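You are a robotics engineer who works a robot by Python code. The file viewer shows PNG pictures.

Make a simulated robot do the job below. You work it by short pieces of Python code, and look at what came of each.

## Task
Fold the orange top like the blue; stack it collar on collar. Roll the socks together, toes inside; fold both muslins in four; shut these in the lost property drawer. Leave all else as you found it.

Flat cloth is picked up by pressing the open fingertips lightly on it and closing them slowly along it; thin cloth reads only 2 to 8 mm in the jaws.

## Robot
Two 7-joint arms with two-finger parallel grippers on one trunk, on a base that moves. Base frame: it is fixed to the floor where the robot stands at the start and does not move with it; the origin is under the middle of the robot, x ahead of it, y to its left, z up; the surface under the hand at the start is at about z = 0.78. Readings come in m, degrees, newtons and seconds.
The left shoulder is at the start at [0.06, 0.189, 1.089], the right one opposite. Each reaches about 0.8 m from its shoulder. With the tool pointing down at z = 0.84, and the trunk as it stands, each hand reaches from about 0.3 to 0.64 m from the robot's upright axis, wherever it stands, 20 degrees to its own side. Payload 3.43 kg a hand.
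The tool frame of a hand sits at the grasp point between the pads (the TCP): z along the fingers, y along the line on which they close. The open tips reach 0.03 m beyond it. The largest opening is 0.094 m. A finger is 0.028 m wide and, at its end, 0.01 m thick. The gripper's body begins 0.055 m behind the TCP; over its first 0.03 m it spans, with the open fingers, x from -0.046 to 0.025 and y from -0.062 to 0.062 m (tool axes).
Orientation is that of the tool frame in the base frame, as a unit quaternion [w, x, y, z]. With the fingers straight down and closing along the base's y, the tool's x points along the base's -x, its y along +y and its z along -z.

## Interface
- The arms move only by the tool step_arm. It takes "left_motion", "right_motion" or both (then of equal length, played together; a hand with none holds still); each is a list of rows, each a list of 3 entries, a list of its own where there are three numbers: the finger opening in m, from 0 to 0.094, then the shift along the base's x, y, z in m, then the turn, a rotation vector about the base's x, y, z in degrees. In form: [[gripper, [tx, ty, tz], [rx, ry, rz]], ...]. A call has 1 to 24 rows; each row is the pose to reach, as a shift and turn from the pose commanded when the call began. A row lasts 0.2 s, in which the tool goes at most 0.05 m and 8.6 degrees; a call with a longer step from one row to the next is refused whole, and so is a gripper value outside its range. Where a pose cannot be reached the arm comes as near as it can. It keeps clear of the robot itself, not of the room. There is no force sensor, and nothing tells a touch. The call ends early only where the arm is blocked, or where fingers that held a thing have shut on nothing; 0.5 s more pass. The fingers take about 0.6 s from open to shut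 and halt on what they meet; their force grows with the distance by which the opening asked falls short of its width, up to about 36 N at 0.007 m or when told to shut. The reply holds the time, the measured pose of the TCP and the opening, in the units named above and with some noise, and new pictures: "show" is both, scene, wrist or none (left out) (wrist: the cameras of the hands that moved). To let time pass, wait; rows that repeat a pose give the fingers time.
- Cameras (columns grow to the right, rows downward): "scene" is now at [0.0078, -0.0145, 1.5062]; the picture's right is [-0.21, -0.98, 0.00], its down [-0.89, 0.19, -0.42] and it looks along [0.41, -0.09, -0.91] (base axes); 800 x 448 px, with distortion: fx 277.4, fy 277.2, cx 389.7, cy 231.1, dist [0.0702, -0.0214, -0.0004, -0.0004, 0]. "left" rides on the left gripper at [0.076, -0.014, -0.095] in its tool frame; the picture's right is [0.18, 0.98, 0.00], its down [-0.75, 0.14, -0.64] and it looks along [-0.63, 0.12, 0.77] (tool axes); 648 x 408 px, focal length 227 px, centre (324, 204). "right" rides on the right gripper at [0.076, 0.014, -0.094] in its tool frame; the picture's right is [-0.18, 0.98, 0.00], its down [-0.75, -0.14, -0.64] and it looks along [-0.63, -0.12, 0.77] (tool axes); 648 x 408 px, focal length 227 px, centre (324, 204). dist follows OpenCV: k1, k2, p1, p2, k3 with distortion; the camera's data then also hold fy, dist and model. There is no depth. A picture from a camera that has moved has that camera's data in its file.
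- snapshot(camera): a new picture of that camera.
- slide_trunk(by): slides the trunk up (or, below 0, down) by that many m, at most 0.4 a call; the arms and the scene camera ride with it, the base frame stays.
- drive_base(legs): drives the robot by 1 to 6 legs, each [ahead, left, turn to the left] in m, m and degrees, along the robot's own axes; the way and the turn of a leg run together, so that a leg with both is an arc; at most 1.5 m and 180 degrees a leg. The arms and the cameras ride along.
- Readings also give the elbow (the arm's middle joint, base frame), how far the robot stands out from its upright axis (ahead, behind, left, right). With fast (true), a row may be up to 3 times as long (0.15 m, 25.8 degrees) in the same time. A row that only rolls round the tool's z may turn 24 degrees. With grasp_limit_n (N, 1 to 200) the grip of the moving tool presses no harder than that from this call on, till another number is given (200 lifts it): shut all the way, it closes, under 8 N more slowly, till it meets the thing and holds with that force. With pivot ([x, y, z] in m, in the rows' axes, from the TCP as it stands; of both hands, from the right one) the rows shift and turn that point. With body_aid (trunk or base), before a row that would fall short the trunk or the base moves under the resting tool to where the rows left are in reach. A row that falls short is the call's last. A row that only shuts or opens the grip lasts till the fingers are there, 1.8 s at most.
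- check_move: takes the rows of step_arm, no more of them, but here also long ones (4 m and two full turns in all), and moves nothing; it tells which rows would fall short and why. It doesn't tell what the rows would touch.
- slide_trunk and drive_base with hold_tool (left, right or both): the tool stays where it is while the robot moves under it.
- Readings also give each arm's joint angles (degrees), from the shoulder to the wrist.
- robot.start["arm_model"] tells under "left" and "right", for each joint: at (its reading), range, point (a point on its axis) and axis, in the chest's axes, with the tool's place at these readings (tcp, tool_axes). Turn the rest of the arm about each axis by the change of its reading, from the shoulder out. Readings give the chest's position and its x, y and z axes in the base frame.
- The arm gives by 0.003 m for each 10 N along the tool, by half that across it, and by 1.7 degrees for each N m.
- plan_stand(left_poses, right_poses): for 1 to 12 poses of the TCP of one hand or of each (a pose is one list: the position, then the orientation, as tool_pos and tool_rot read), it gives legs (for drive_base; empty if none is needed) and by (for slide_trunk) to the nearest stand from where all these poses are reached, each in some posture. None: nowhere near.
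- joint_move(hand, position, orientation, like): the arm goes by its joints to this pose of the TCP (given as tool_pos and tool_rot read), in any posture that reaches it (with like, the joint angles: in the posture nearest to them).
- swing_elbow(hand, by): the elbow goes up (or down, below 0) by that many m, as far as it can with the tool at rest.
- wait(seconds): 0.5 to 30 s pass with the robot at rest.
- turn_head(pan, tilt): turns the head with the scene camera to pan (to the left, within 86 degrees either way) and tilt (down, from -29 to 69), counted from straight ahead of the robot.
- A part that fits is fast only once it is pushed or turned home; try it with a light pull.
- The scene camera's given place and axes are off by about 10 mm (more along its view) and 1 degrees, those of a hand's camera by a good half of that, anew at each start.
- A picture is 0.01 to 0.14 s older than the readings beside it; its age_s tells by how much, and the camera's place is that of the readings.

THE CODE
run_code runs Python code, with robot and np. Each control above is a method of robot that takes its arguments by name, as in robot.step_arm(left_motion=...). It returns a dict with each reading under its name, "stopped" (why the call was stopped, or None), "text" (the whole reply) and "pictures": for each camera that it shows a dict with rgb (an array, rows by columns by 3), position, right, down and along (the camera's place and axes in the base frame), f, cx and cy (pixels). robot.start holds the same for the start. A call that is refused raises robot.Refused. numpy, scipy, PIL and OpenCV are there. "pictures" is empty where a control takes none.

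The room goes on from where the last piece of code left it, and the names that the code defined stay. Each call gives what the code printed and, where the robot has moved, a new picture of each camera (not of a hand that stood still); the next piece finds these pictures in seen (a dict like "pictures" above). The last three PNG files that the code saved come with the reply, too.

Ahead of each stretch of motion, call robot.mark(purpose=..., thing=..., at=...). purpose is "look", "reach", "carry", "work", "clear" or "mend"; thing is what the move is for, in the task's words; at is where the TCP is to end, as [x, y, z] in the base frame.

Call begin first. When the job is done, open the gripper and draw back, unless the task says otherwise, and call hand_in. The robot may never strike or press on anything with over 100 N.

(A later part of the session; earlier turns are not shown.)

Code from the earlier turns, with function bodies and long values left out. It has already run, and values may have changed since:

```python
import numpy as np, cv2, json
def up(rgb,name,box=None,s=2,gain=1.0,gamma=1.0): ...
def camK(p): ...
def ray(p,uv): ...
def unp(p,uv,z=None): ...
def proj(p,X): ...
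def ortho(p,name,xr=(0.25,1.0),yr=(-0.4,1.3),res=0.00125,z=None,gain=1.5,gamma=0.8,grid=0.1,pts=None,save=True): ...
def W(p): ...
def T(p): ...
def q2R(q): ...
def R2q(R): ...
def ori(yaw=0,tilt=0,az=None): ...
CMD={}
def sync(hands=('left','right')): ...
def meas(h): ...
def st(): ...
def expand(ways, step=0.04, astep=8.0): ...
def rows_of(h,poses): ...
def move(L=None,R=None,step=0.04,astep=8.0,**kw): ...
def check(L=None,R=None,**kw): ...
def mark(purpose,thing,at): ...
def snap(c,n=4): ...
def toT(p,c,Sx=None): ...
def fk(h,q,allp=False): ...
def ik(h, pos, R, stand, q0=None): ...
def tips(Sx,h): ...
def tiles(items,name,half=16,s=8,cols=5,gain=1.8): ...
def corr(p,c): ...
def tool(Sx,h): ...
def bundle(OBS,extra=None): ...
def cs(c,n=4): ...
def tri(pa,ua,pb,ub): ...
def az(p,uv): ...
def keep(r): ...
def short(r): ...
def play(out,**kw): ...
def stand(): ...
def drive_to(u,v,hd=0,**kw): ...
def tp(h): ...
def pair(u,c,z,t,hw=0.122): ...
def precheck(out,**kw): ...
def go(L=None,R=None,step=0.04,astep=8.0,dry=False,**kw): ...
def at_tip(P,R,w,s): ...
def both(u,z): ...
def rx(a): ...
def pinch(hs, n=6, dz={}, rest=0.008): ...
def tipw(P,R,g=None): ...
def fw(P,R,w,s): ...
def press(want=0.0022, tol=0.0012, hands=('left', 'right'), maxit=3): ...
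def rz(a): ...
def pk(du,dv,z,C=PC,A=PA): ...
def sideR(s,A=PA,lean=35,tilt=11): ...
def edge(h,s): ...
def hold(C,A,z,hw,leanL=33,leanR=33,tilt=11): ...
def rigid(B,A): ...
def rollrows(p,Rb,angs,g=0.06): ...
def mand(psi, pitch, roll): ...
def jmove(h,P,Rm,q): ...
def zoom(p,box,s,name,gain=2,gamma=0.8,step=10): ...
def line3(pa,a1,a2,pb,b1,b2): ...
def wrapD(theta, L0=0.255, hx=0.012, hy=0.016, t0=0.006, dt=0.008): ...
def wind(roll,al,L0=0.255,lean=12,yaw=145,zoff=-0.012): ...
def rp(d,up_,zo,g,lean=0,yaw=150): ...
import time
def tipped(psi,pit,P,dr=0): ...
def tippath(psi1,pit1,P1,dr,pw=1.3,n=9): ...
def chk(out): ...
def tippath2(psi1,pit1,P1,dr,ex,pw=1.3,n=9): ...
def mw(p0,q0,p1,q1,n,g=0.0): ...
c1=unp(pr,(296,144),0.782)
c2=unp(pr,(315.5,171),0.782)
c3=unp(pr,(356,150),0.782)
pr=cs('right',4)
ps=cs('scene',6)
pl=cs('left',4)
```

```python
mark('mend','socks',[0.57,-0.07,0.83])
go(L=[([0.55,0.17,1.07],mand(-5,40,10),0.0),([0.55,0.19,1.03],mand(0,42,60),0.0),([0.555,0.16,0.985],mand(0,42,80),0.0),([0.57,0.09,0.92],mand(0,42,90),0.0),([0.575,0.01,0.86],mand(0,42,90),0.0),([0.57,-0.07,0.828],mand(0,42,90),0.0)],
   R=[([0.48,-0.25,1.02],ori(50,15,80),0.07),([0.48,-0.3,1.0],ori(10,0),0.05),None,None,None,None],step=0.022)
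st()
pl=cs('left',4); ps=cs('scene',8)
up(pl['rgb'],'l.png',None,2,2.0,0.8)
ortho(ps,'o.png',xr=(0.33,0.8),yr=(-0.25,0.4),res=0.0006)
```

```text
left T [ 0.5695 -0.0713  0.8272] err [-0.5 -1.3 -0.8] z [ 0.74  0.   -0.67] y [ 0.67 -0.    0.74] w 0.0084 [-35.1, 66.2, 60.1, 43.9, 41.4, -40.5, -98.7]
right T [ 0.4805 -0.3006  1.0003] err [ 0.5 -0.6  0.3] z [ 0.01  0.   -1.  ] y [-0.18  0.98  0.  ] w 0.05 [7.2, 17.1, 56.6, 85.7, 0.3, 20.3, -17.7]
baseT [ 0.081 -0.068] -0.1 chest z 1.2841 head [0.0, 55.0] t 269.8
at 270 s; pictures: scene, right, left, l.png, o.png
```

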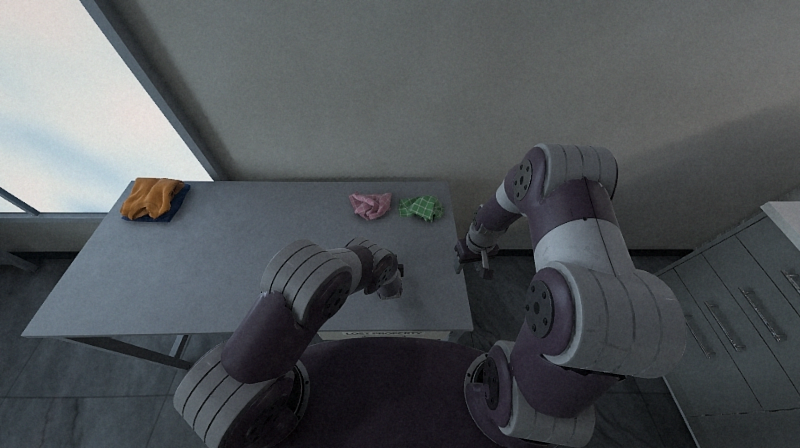

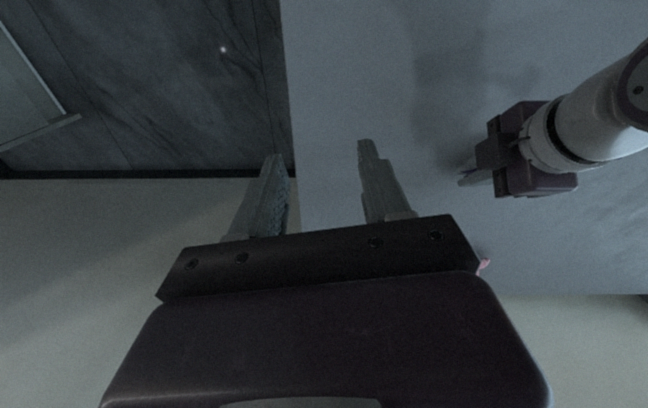

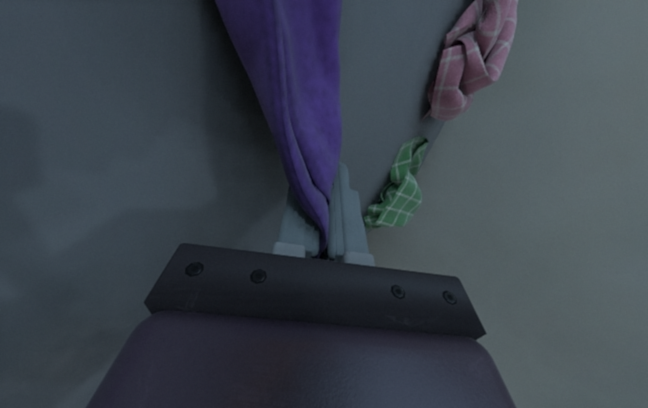

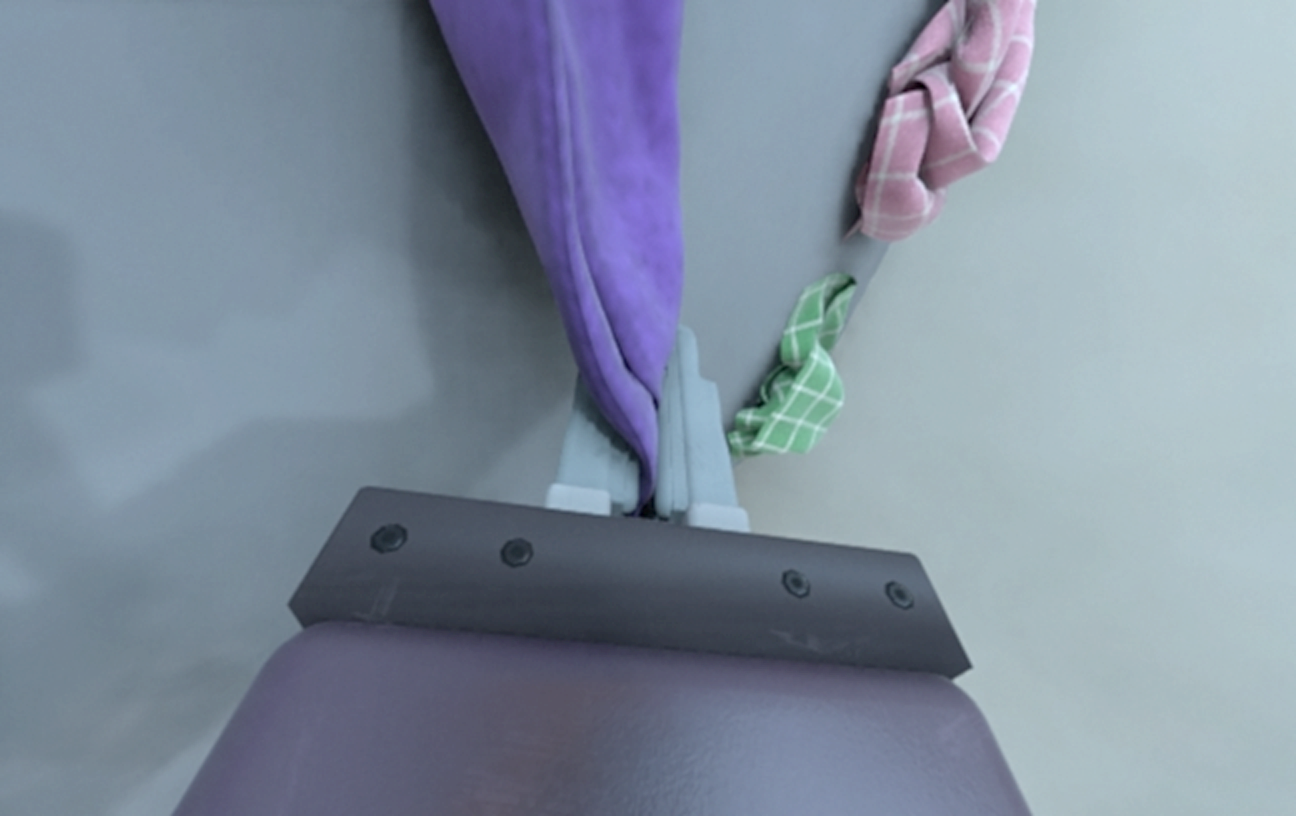

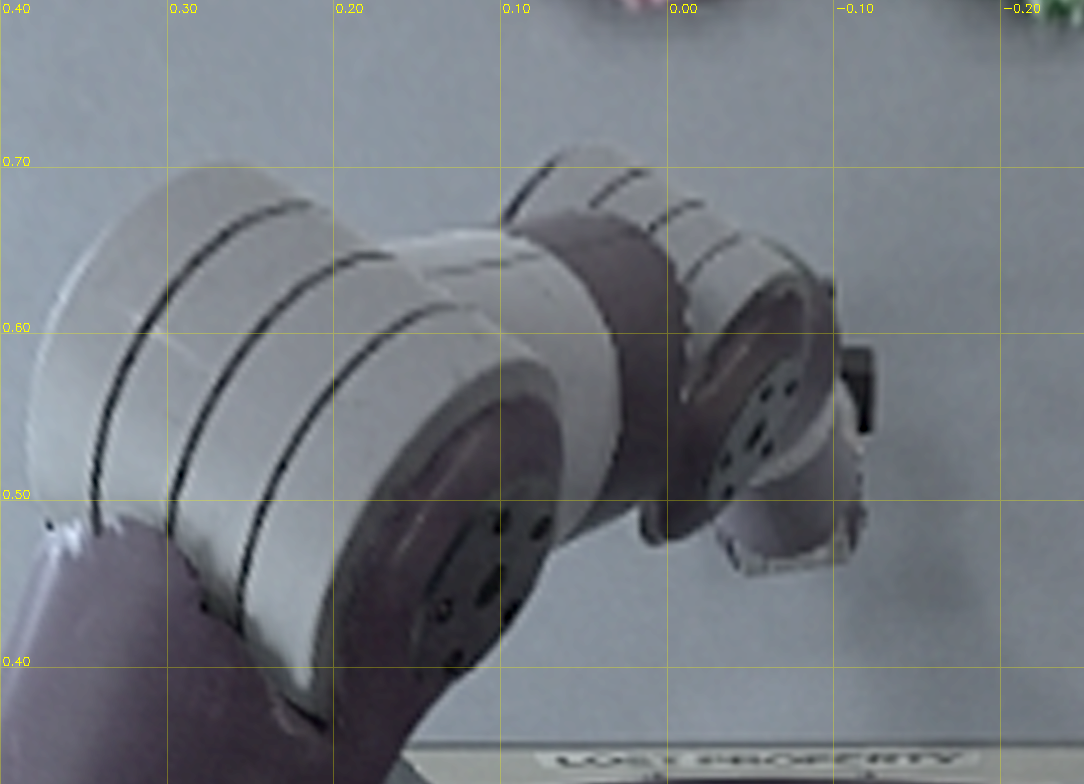

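```python
mark('clear','socks',[0.55,-0.14,0.86])
go(L=[([0.57,-0.07,0.829],None,0.04),([0.57,-0.0705,0.829],None,0.04),([0.565,-0.13,0.832],None,0.04)],step=0.015)
pl=cs('left',2); up(pl['rgb'],'l.png',None,2,2.0,0.8); st()
```

```text
left T [ 0.5648 -0.1298  0.8325] err [-0.2  0.2  0.5] z [ 0.74  0.   -0.67] y [ 0.67 -0.    0.74] w 0.0402 [-43.1, 70.4, 51.4, 44.0, 54.6, -38.7, -105.7]
right T [ 0.4804 -0.301   1.0003] err [ 0.4 -1.   0.3] z [ 0.01  0.   -1.  ] y [-0.18  0.98  0.  ] w 0.05 [7.3, 17.1, 56.6, 85.7, 0.4, 20.3, -17.7]
baseT [ 0.081 -0.068] -0.1 chest z 1.2841 head [0.0, 55.0] t 272.0
at 272 s; pictures: scene, left, l.png
```

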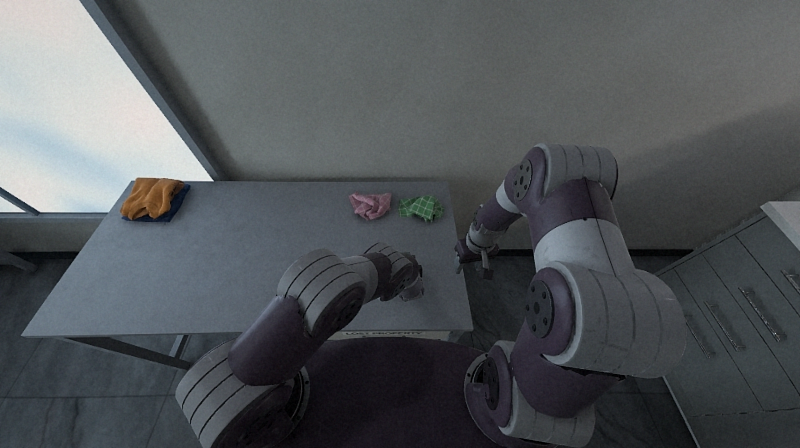

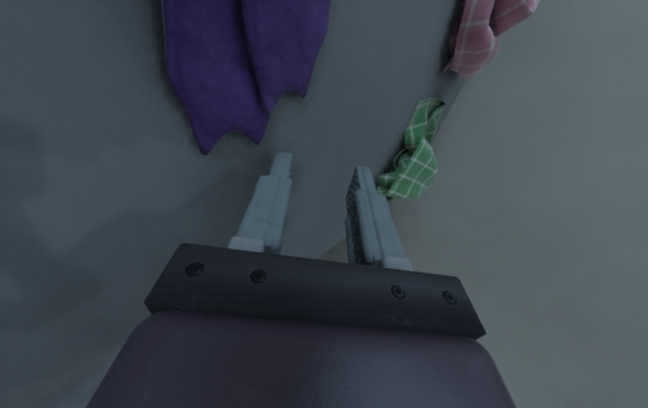

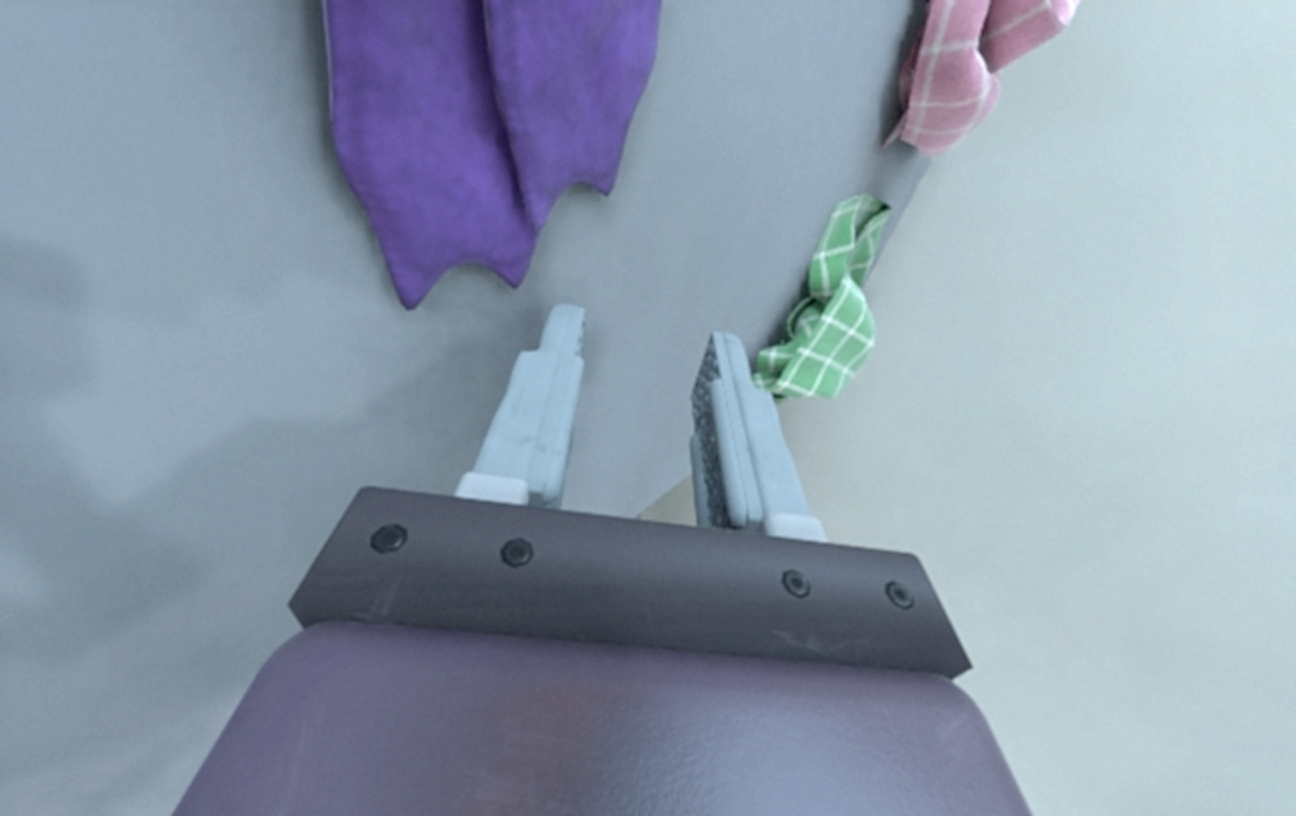

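```python
mark('reach',"socks' cuffs",[0.5,0.17,0.92])
go(L=[([0.55,-0.1,0.92],mand(0,55,75),0.04),([0.52,0.05,1.03],mand(0,75,35),0.045),([0.5,0.17,1.09],ori(0,0),0.045)],R=[None,([0.49,-0.29,1.06],ori(5,0),0.045),([0.52,-0.16,1.12],ori(0,0),0.045)])
keep(robot.slide_trunk(by=-0.17)); sync(); st()
pl=cs('left',5); ps=cs('scene',8); pr=cs('right',4)
up(pl['rgb'],'l.png',None,2,2.0,0.8)
ortho(pl,'o2.png',xr=(0.40,0.68),yr=(-0.12,0.3),res=0.0004,z=0.783,grid=0.02)
ortho(ps,'o.png',xr=(0.33,0.8),yr=(-0.25,0.4),res=0.0006)
```

```text
CHECK(14 rows): left hand would fall short: row 12, 13, 14 (row 12: joint 7 at its end (1 is at the shoulder); short by 0.026 m and 8.0 degrees; another posture of the arm reaches the last pose; with body_aid the robot looks for a place from which the rows are in reach)
Traceback (most recent call last):
  File "code102", line 2, in <module>
    go(L=[([0.55,-0.1,0.92],mand(0,55,75),0.04),([0.52,0.05,1.03],mand(0,75,35),0.045),([0.5,0.17,1.09],ori(0,0),0.045)],R=[None,([0.49,-0.29,1.06],ori(5,0),0.045),([0.52,-0.16,1.12],ori(0,0),0.045)])
    ~~^^^^^^^^^^^^^^^^^^^^^^^^^^^^^^^^^^^^^^^^^^^^^^^^^^^^^^^^^^^^^^^^^^^^^^^^^^^^^^^^^^^^^^^^^^^^^^^^^^^^^^^^^^^^^^^^^^^^^^^^^^^^^^^^^^^^^^^^^^^^^^^^^^^^^^^^^^^^^^^^^^^^^^^^^^^^^^^^^^^^^^^^^^^^^^^^^^
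  File "code23", line 16, in go
    if not ok: raise RuntimeError('not run')
               ^^^^^^^^^^^^^^^^^^^^^^^^^^^^^
RuntimeError: not run
at 272 s; pictures: scene
```

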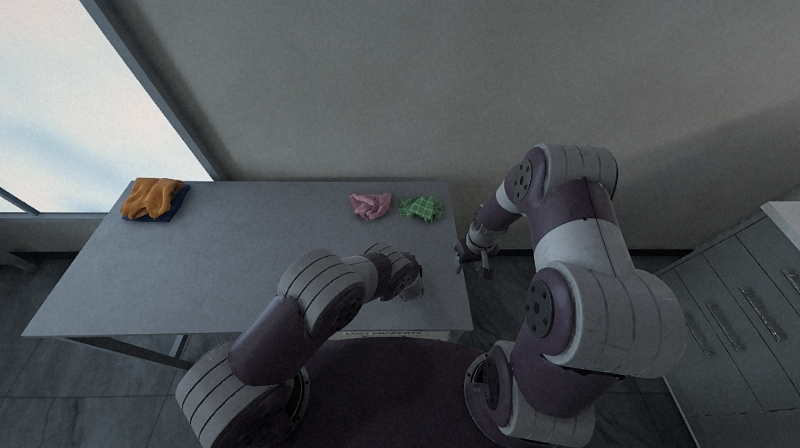

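```python
go(L=[([0.55,-0.11,0.92],mand(0,50,80),0.045)],R=[([0.5,-0.28,1.11],ori(0,0),0.045)])
q,e,a_=ik('left',[0.5,0.17,1.09],ori(0,0),stand(),[0,10,50,85,0,30,-10]); print(q.round(),e)
jmove('left',[0.5,0.17,1.09],ori(0,0),q)
keep(robot.slide_trunk(by=-0.17)); sync(); st()
pl=cs('left',5); ps=cs('scene',8); pr=cs('right',4)
up(pl['rgb'],'l.png',None,2,2.0,0.8)
ortho(pl,'o2.png',xr=(0.40,0.68),yr=(-0.12,0.3),res=0.0004,z=0.783,grid=0.02)
ortho(ps,'o.png',xr=(0.33,0.8),yr=(-0.25,0.4),res=0.0006)
```

```text
[ 8.  8. 50. 87. -0. 34. -8.] 0.0007365821565670261
left T [0.5    0.1701 0.9205] err [0. 0. 0.] z [ 0.  0. -1.] y [0. 1. 0.] w 0.0432 [7.9, 7.7, 50.6, 86.7, -0.2, 34.8, -7.9]
right T [ 0.5003 -0.2793  0.9412] err [0. 0. 0.] z [ 0. -0. -1.] y [-0.  1. -0.] w 0.044 [3.5, 4.8, 49.6, 87.9, -0.2, 37.6, -3.5]
baseT [ 0.081 -0.068] -0.1 chest z 1.1166 head [0.0, 55.0] t 279.6
at 280 s; pictures: scene, right, left, l.png, o2.png, o.png
```

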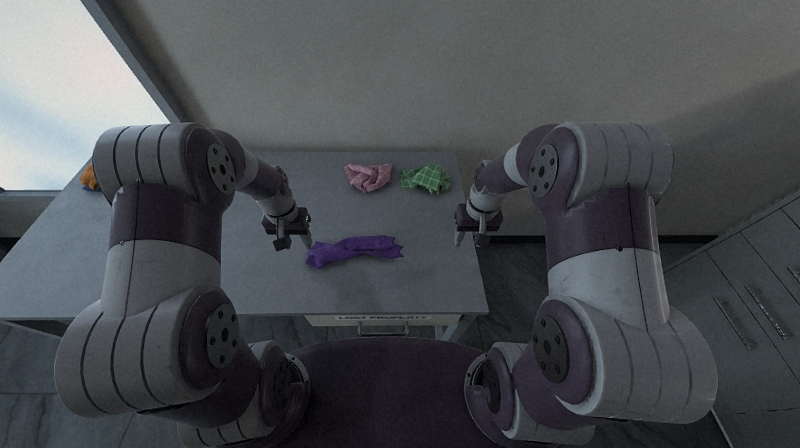

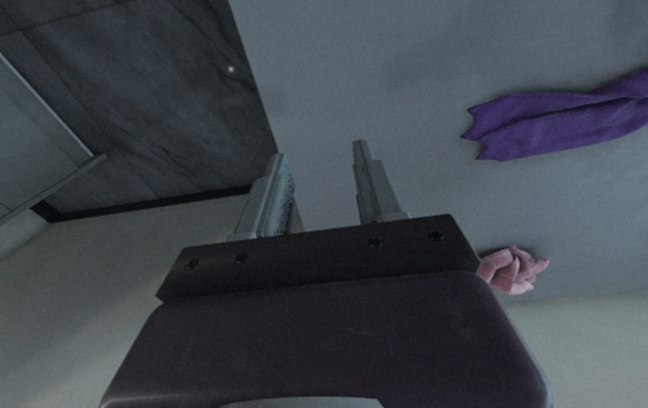

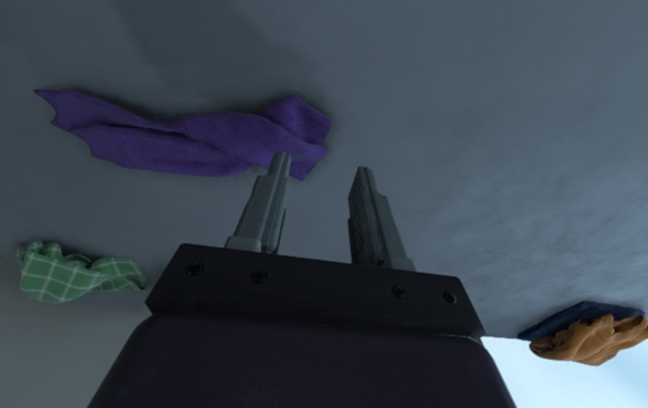

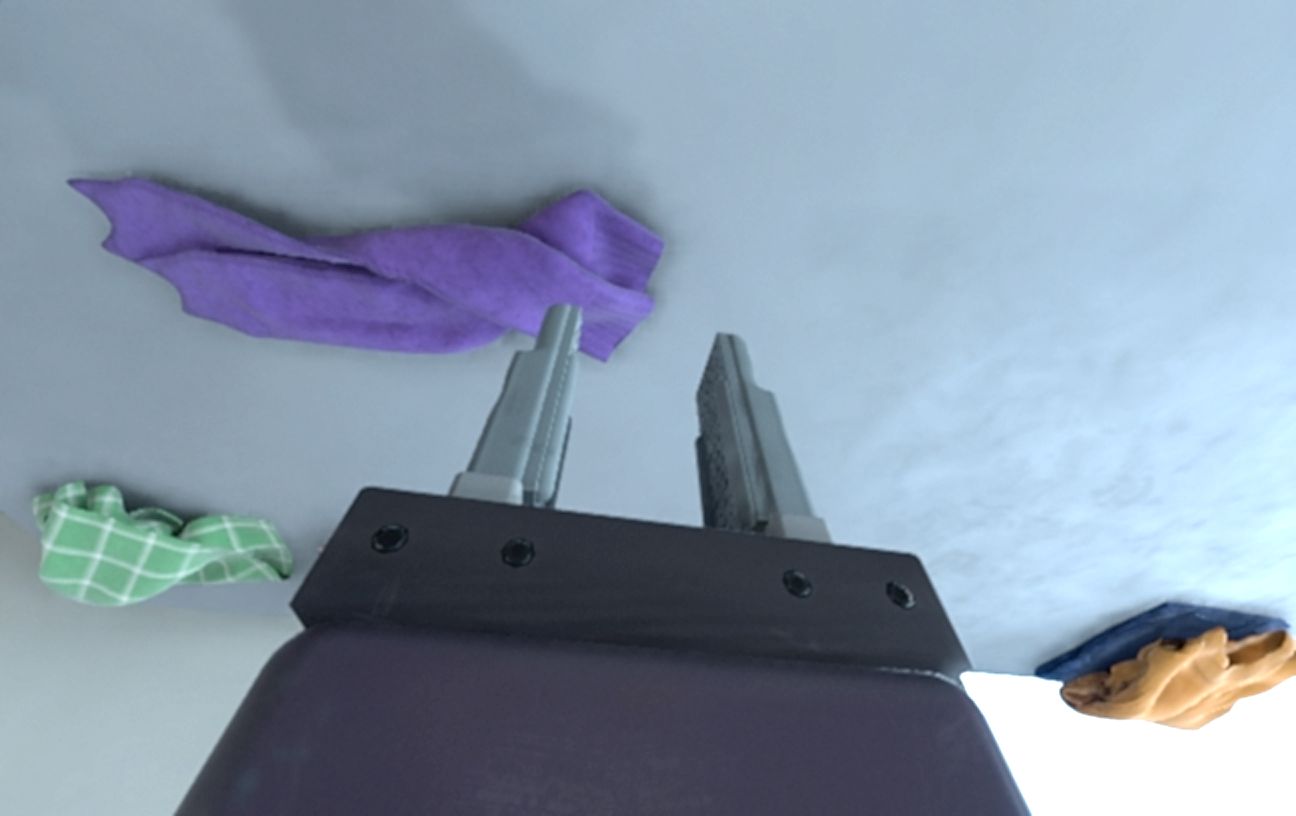

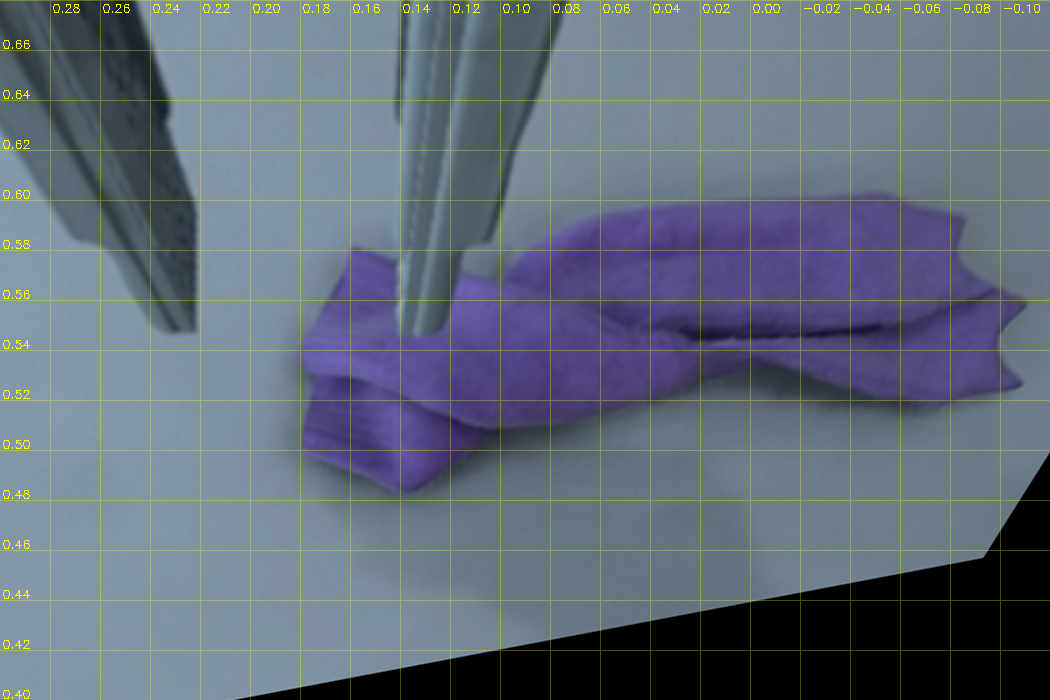

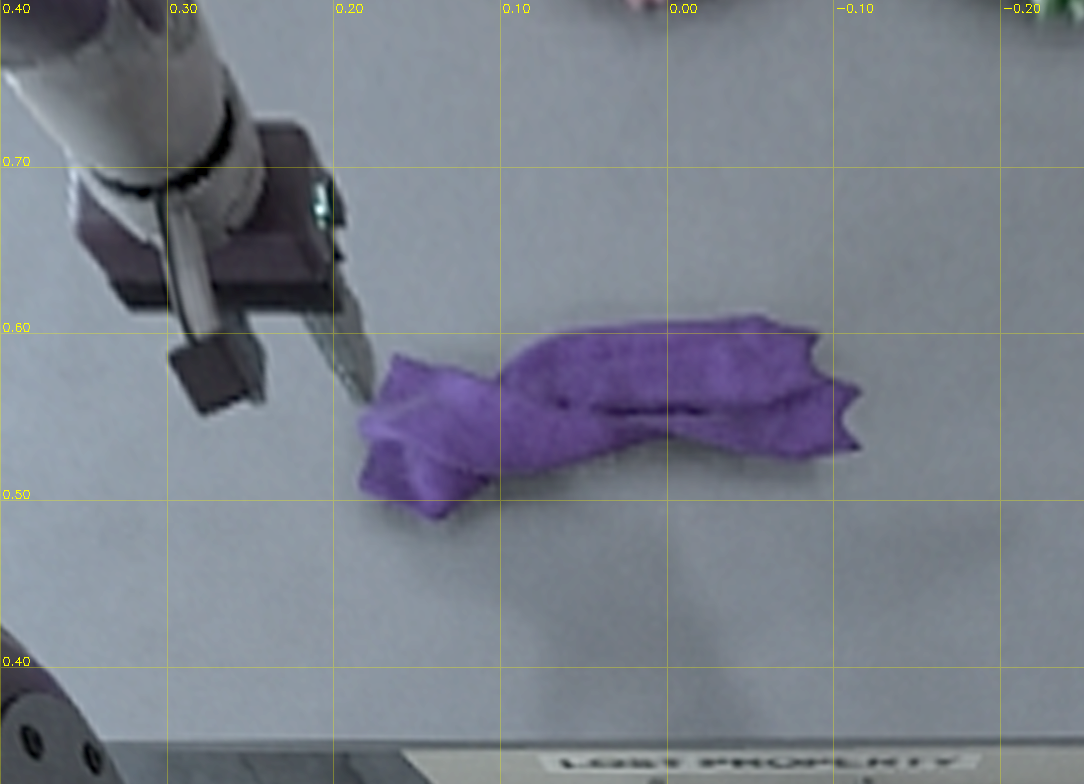

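```python
Rk=ori(-25,0); P=at_tip([0.560,0.146,0.779],Rk,0.042,-1)
mark('mend',"socks' cuffs",P)
go(L=[(P+[0,0,0.03],Rk,0.042),(P+[0,0,-0.001],Rk,0.042)],step=[0.03,0.012])
press(hands=('left',))
pinch({'left':-1},n=4); st()
go(L=[(CMD['left'][0]+[-0.01,-0.025,0.07],ori(-45,0))],step=0.02)
st()
pl=cs('left',4); ps=cs('scene',8)
up(pl['rgb'],'l.png',None,2,2.0,0.8)
ortho(ps,'o.png',xr=(0.38,0.72),yr=(-0.15,0.3),res=0.0004)
```

```text
press {'left': (np.float64(0.8096), np.float64(1.6))}
left T [0.563  0.1501 0.8097] err [1.3 0.5 1.7] z [-0. -0. -1.] y [ 0.42  0.91 -0.  ] w 0.0038 [4.2, 35.0, 48.1, 66.5, 0.3, 30.3, -29.4]
right T [ 0.5004 -0.2794  0.9407] err [ 0.1 -0.1 -0.5] z [ 0. -0. -1.] y [-0.  1. -0.] w 0.044 [3.5, 4.8, 49.6, 87.9, -0.2, 37.6, -3.5]
baseT [ 0.081 -0.068] -0.1 chest z 1.1166 head [0.0, 55.0] t 282.7
left T [0.5515 0.1242 0.8774] err [-0.2 -0.4 -0.6] z [-0.  0. -1.] y [ 0.71  0.71 -0.  ] w 0.0038 [0.5, 22.9, 47.3, 74.6, -0.1, 35.4, -45.3]
right T [ 0.5004 -0.2795  0.9407] err [ 0.1 -0.2 -0.5] z [ 0. -0. -1.] y [-0.  1. -0.] w 0.044 [3.5, 4.8, 49.6, 87.9, -0.2, 37.6, -3.5]
baseT [ 0.081 -0.068] -0.1 chest z 1.1166 head [0.0, 55.0] t 283.9
at 284 s; pictures: scene, left, l.png, o.png
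```

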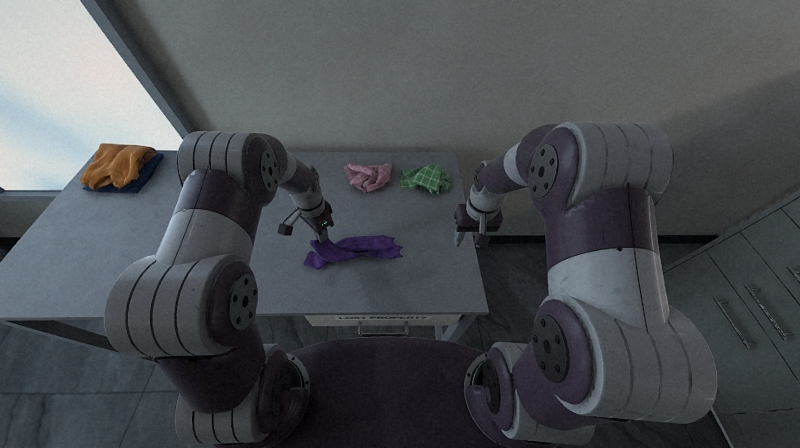

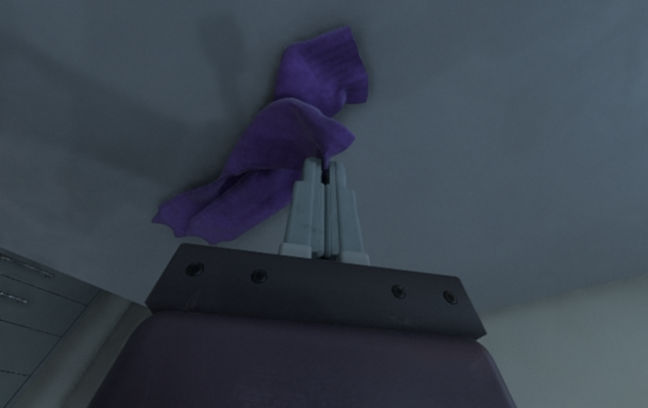

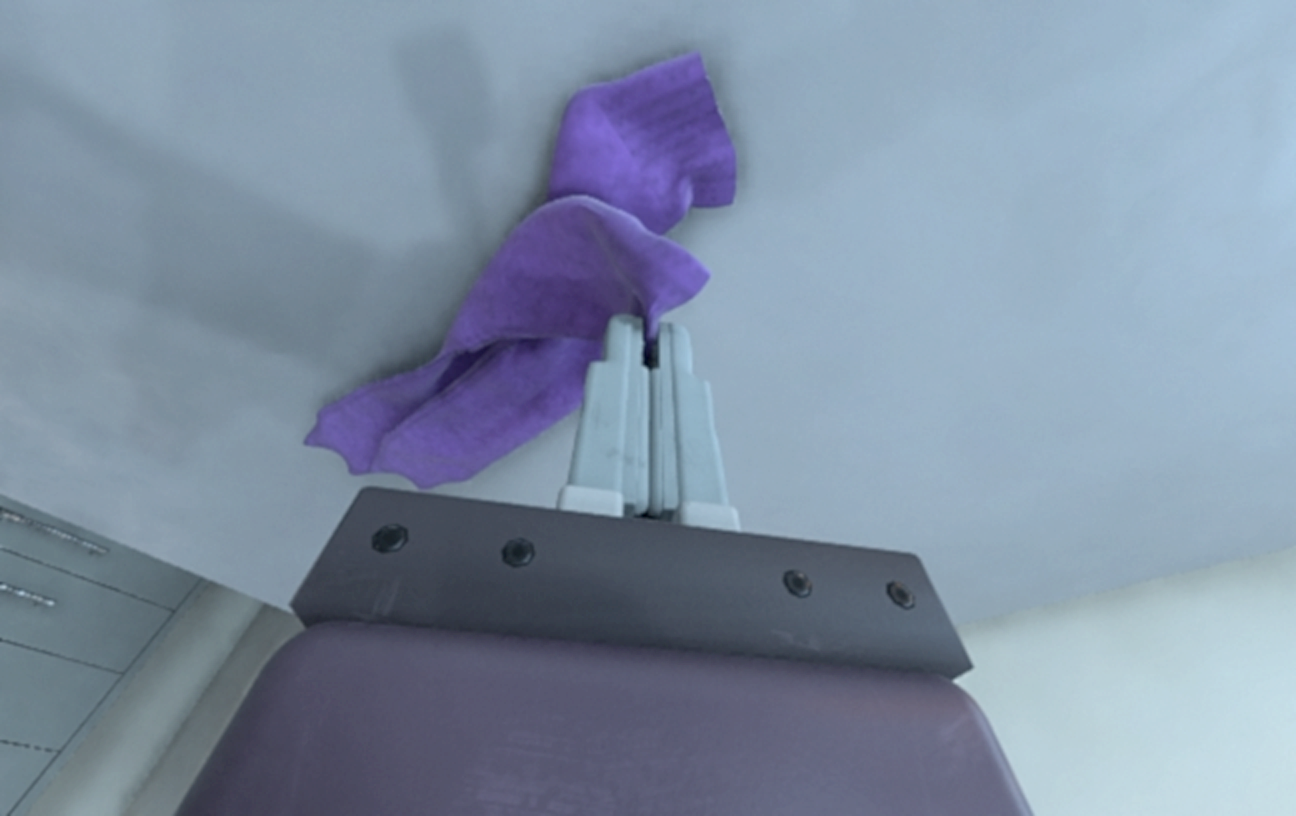

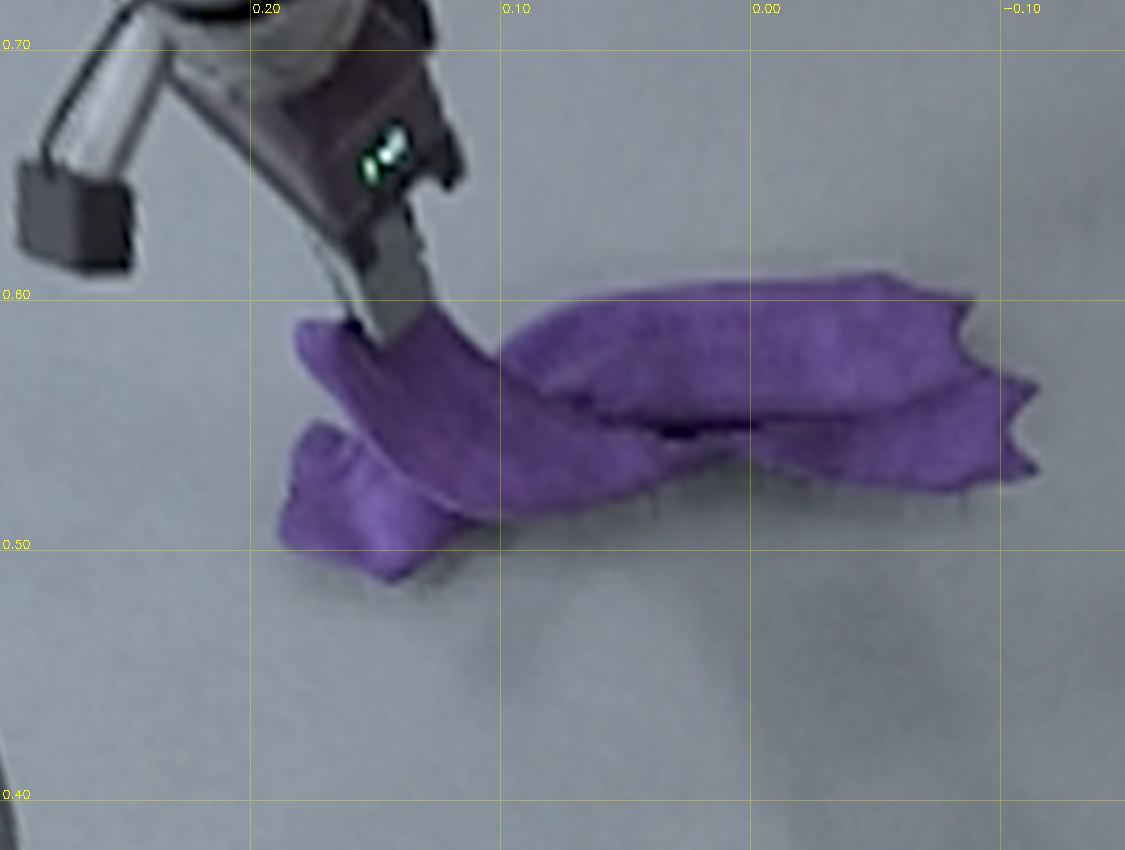

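```python
go(L=[([0.5,0.115,0.89],ori(-85,0)),([0.455,0.115,0.865],ori(-120,0)),([0.425,0.132,0.818],ori(-125,0))],step=0.02,astep=10)
st()
pl=cs('left',4); ps=cs('scene',8); pr=cs('right',4)
up(pl['rgb'],'l.png',None,2,2.0,0.8)
ortho(ps,'o.png',xr=(0.34,0.68),yr=(-0.15,0.3),res=0.0004)
```

```text
Traceback (most recent call last):
  File "code105", line 1, in <module>
    go(L=[([0.5,0.115,0.89],ori(-85,0)),([0.455,0.115,0.865],ori(-120,0)),([0.425,0.132,0.818],ori(-125,0))],step=0.02,astep=10)
    ~~^^^^^^^^^^^^^^^^^^^^^^^^^^^^^^^^^^^^^^^^^^^^^^^^^^^^^^^^^^^^^^^^^^^^^^^^^^^^^^^^^^^^^^^^^^^^^^^^^^^^^^^^^^^^^^^^^^^^^^^^^^
  File "code23", line 17, in go
    return play(out,**kw)
  File "code15", line 15, in play
    r=keep(robot.step_arm(**a,**kw))
           ~~~~~~~~~~~~~~^^^^^^^^^^
Refused: row 1 steps farther than a row can; nothing moved
at 284 s; pictures: scene
```

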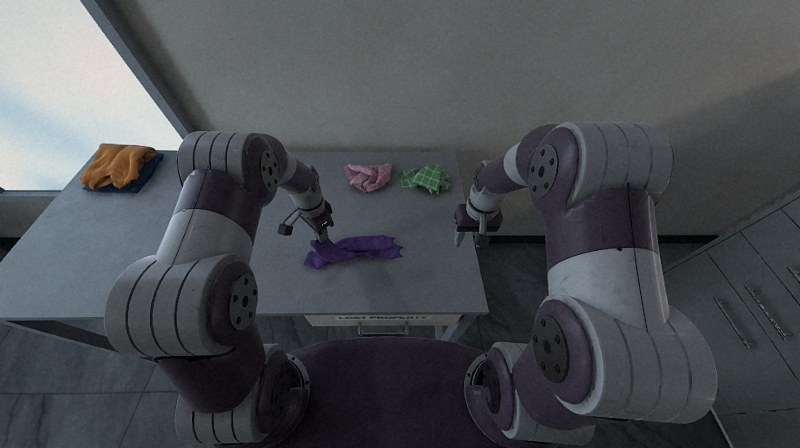

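```python
go(L=[([0.5,0.115,0.89],ori(-85,0)),([0.455,0.115,0.865],ori(-120,0)),([0.425,0.132,0.818],ori(-125,0))],step=0.02,astep=8)
st()
pl=cs('left',4); ps=cs('scene',8); pr=cs('right',4)
up(pl['rgb'],'l.png',None,2,2.0,0.8)
ortho(ps,'o.png',xr=(0.34,0.68),yr=(-0.15,0.3),res=0.0004)
```

```text
left T [0.4252 0.1318 0.8178] err [ 0.2 -0.2 -0.2] z [-0.01 -0.   -1.  ] y [ 0.82 -0.57 -0.  ] w 0.0038 [2.4, 11.9, 62.3, 94.6, 0.5, 11.4, -127.8]
right T [ 0.5006 -0.2793  0.9407] err [ 0.3  0.  -0.5] z [ 0. -0. -1.] y [-0.  1. -0.] w 0.044 [3.5, 4.9, 49.6, 87.8, -0.2, 37.6, -3.5]
baseT [ 0.081 -0.068] -0.1 chest z 1.1166 head [0.0, 55.0] t 286.9
at 287 s; pictures: scene, left, l.png, o.png
```

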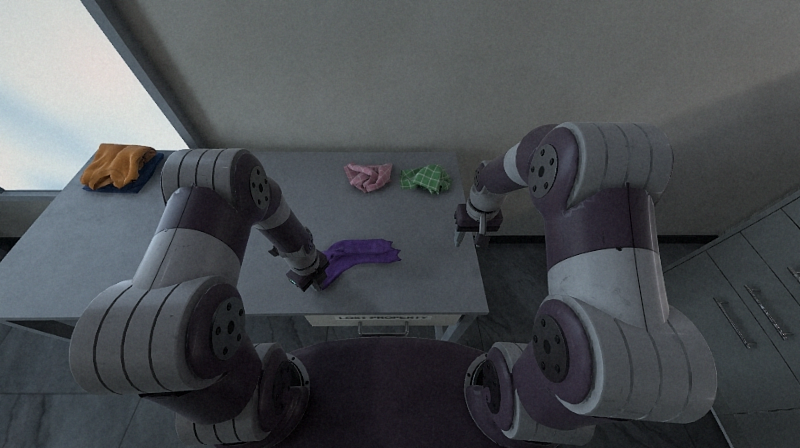

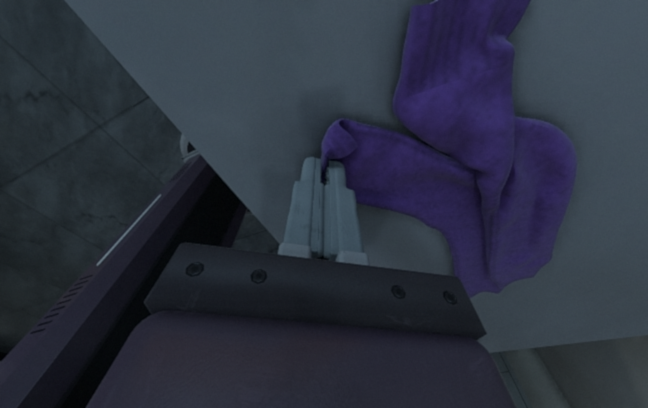

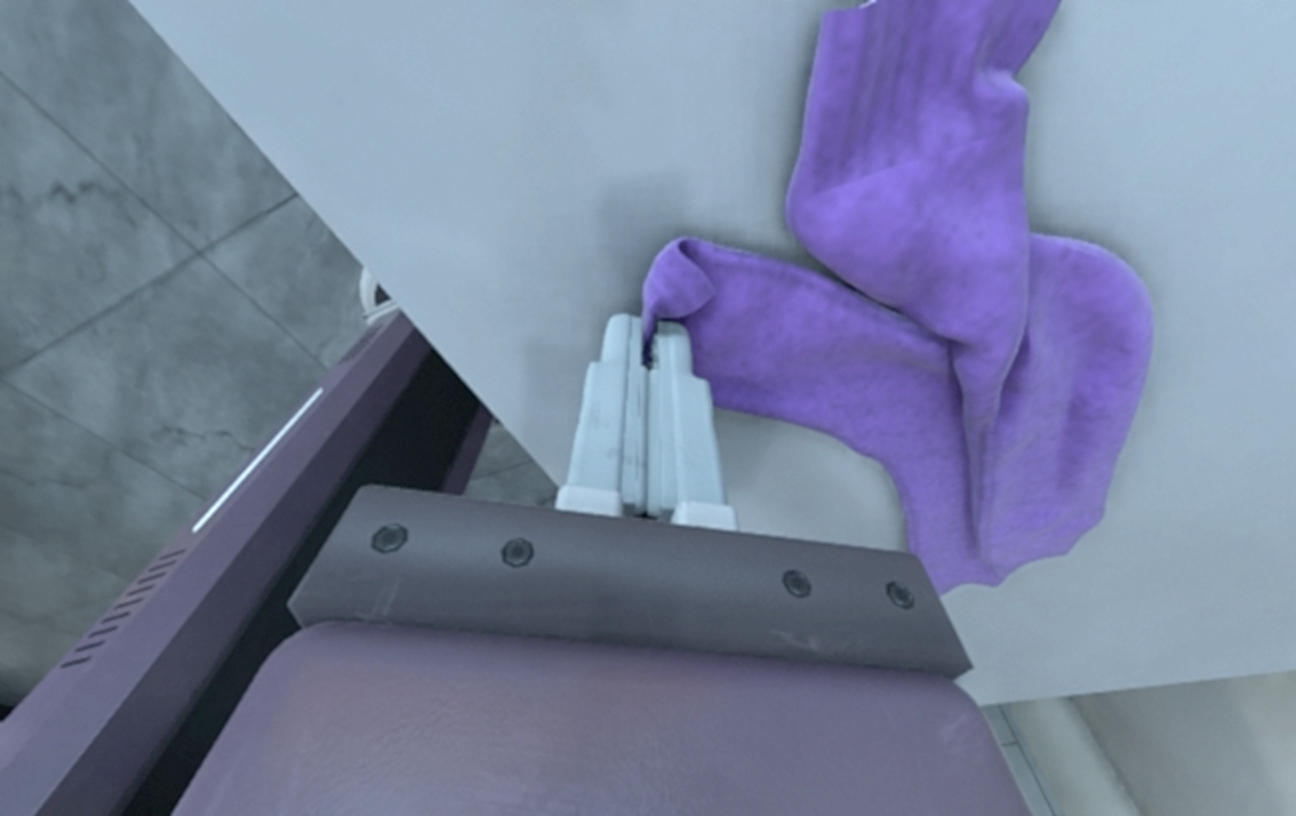

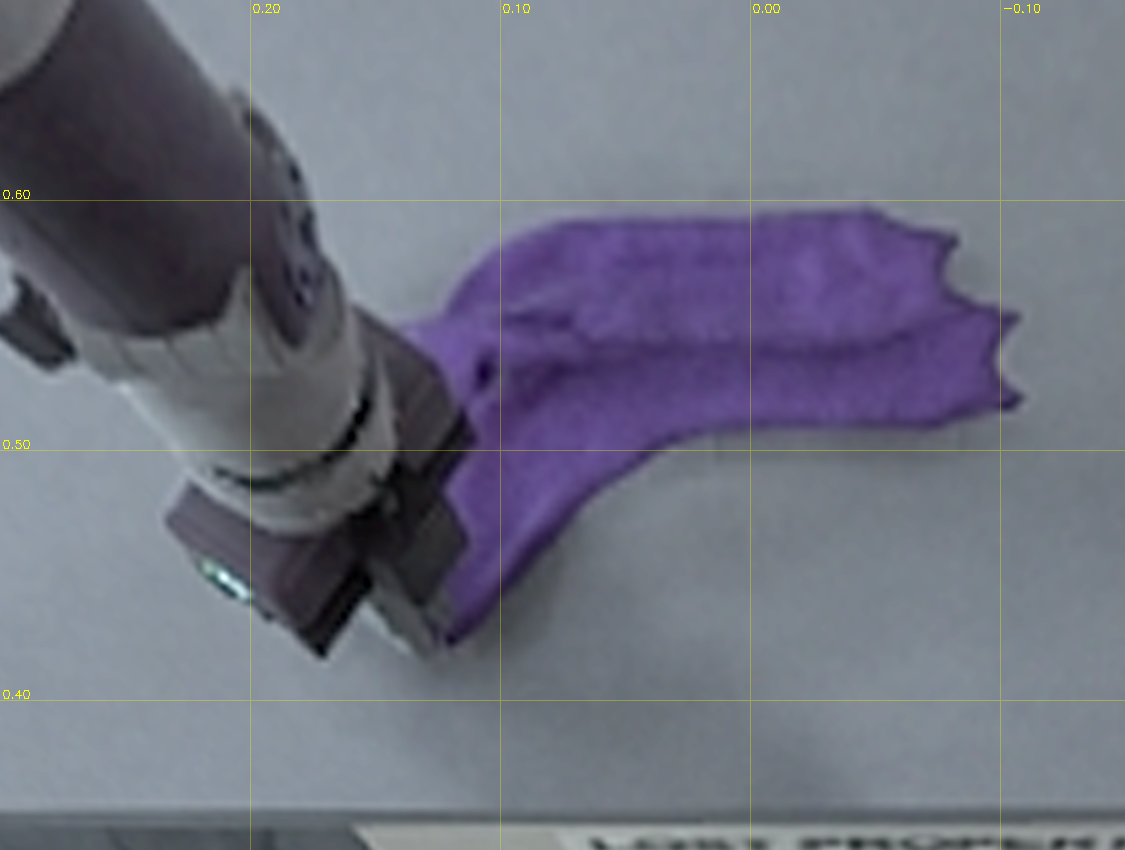

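```python
p0=CMD['left'][0].copy(); d=np.array([np.cos(np.radians(145)),np.sin(np.radians(145)),0])
go(L=[(p0+d*0.008+[0,0,-0.001],None,0.022),(p0+d*0.045,None,0.022),(p0+d*0.045+[0.01,0.005,0.03],ori(-118,0),0.03),([0.5,0.18,0.89],ori(-30,0),0.042)],step=[0.005,0.015,0.03,0.03])
st()
pl=cs('left',5); ps=cs('scene',8)
up(pl['rgb'],'l.png',None,2,2.0,0.8)
ortho(pl,'o2.png',xr=(0.38,0.64),yr=(-0.12,0.26),res=0.0004,z=0.783,grid=0.02)
ortho(ps,'o.png',xr=(0.34,0.68),yr=(-0.15,0.3),res=0.0004)
```

```text
left T [0.5004 0.1798 0.8897] err [ 0.4 -0.2 -0.3] z [ 0.  0. -1.] y [0.49 0.87 0.  ] w 0.0421 [9.5, 13.3, 49.3, 87.0, 0.1, 30.4, -39.2]
right T [ 0.5005 -0.2793  0.9407] err [ 0.2  0.  -0.5] z [ 0. -0. -1.] y [-0.  1. -0.] w 0.044 [3.5, 4.6, 49.4, 88.0, -0.2, 37.9, -3.5]
baseT [ 0.081 -0.068] -0.1 chest z 1.114 head [0.0, 55.0] t 291.0
at 291 s; pictures: scene, left, l.png, o2.png, o.png
```

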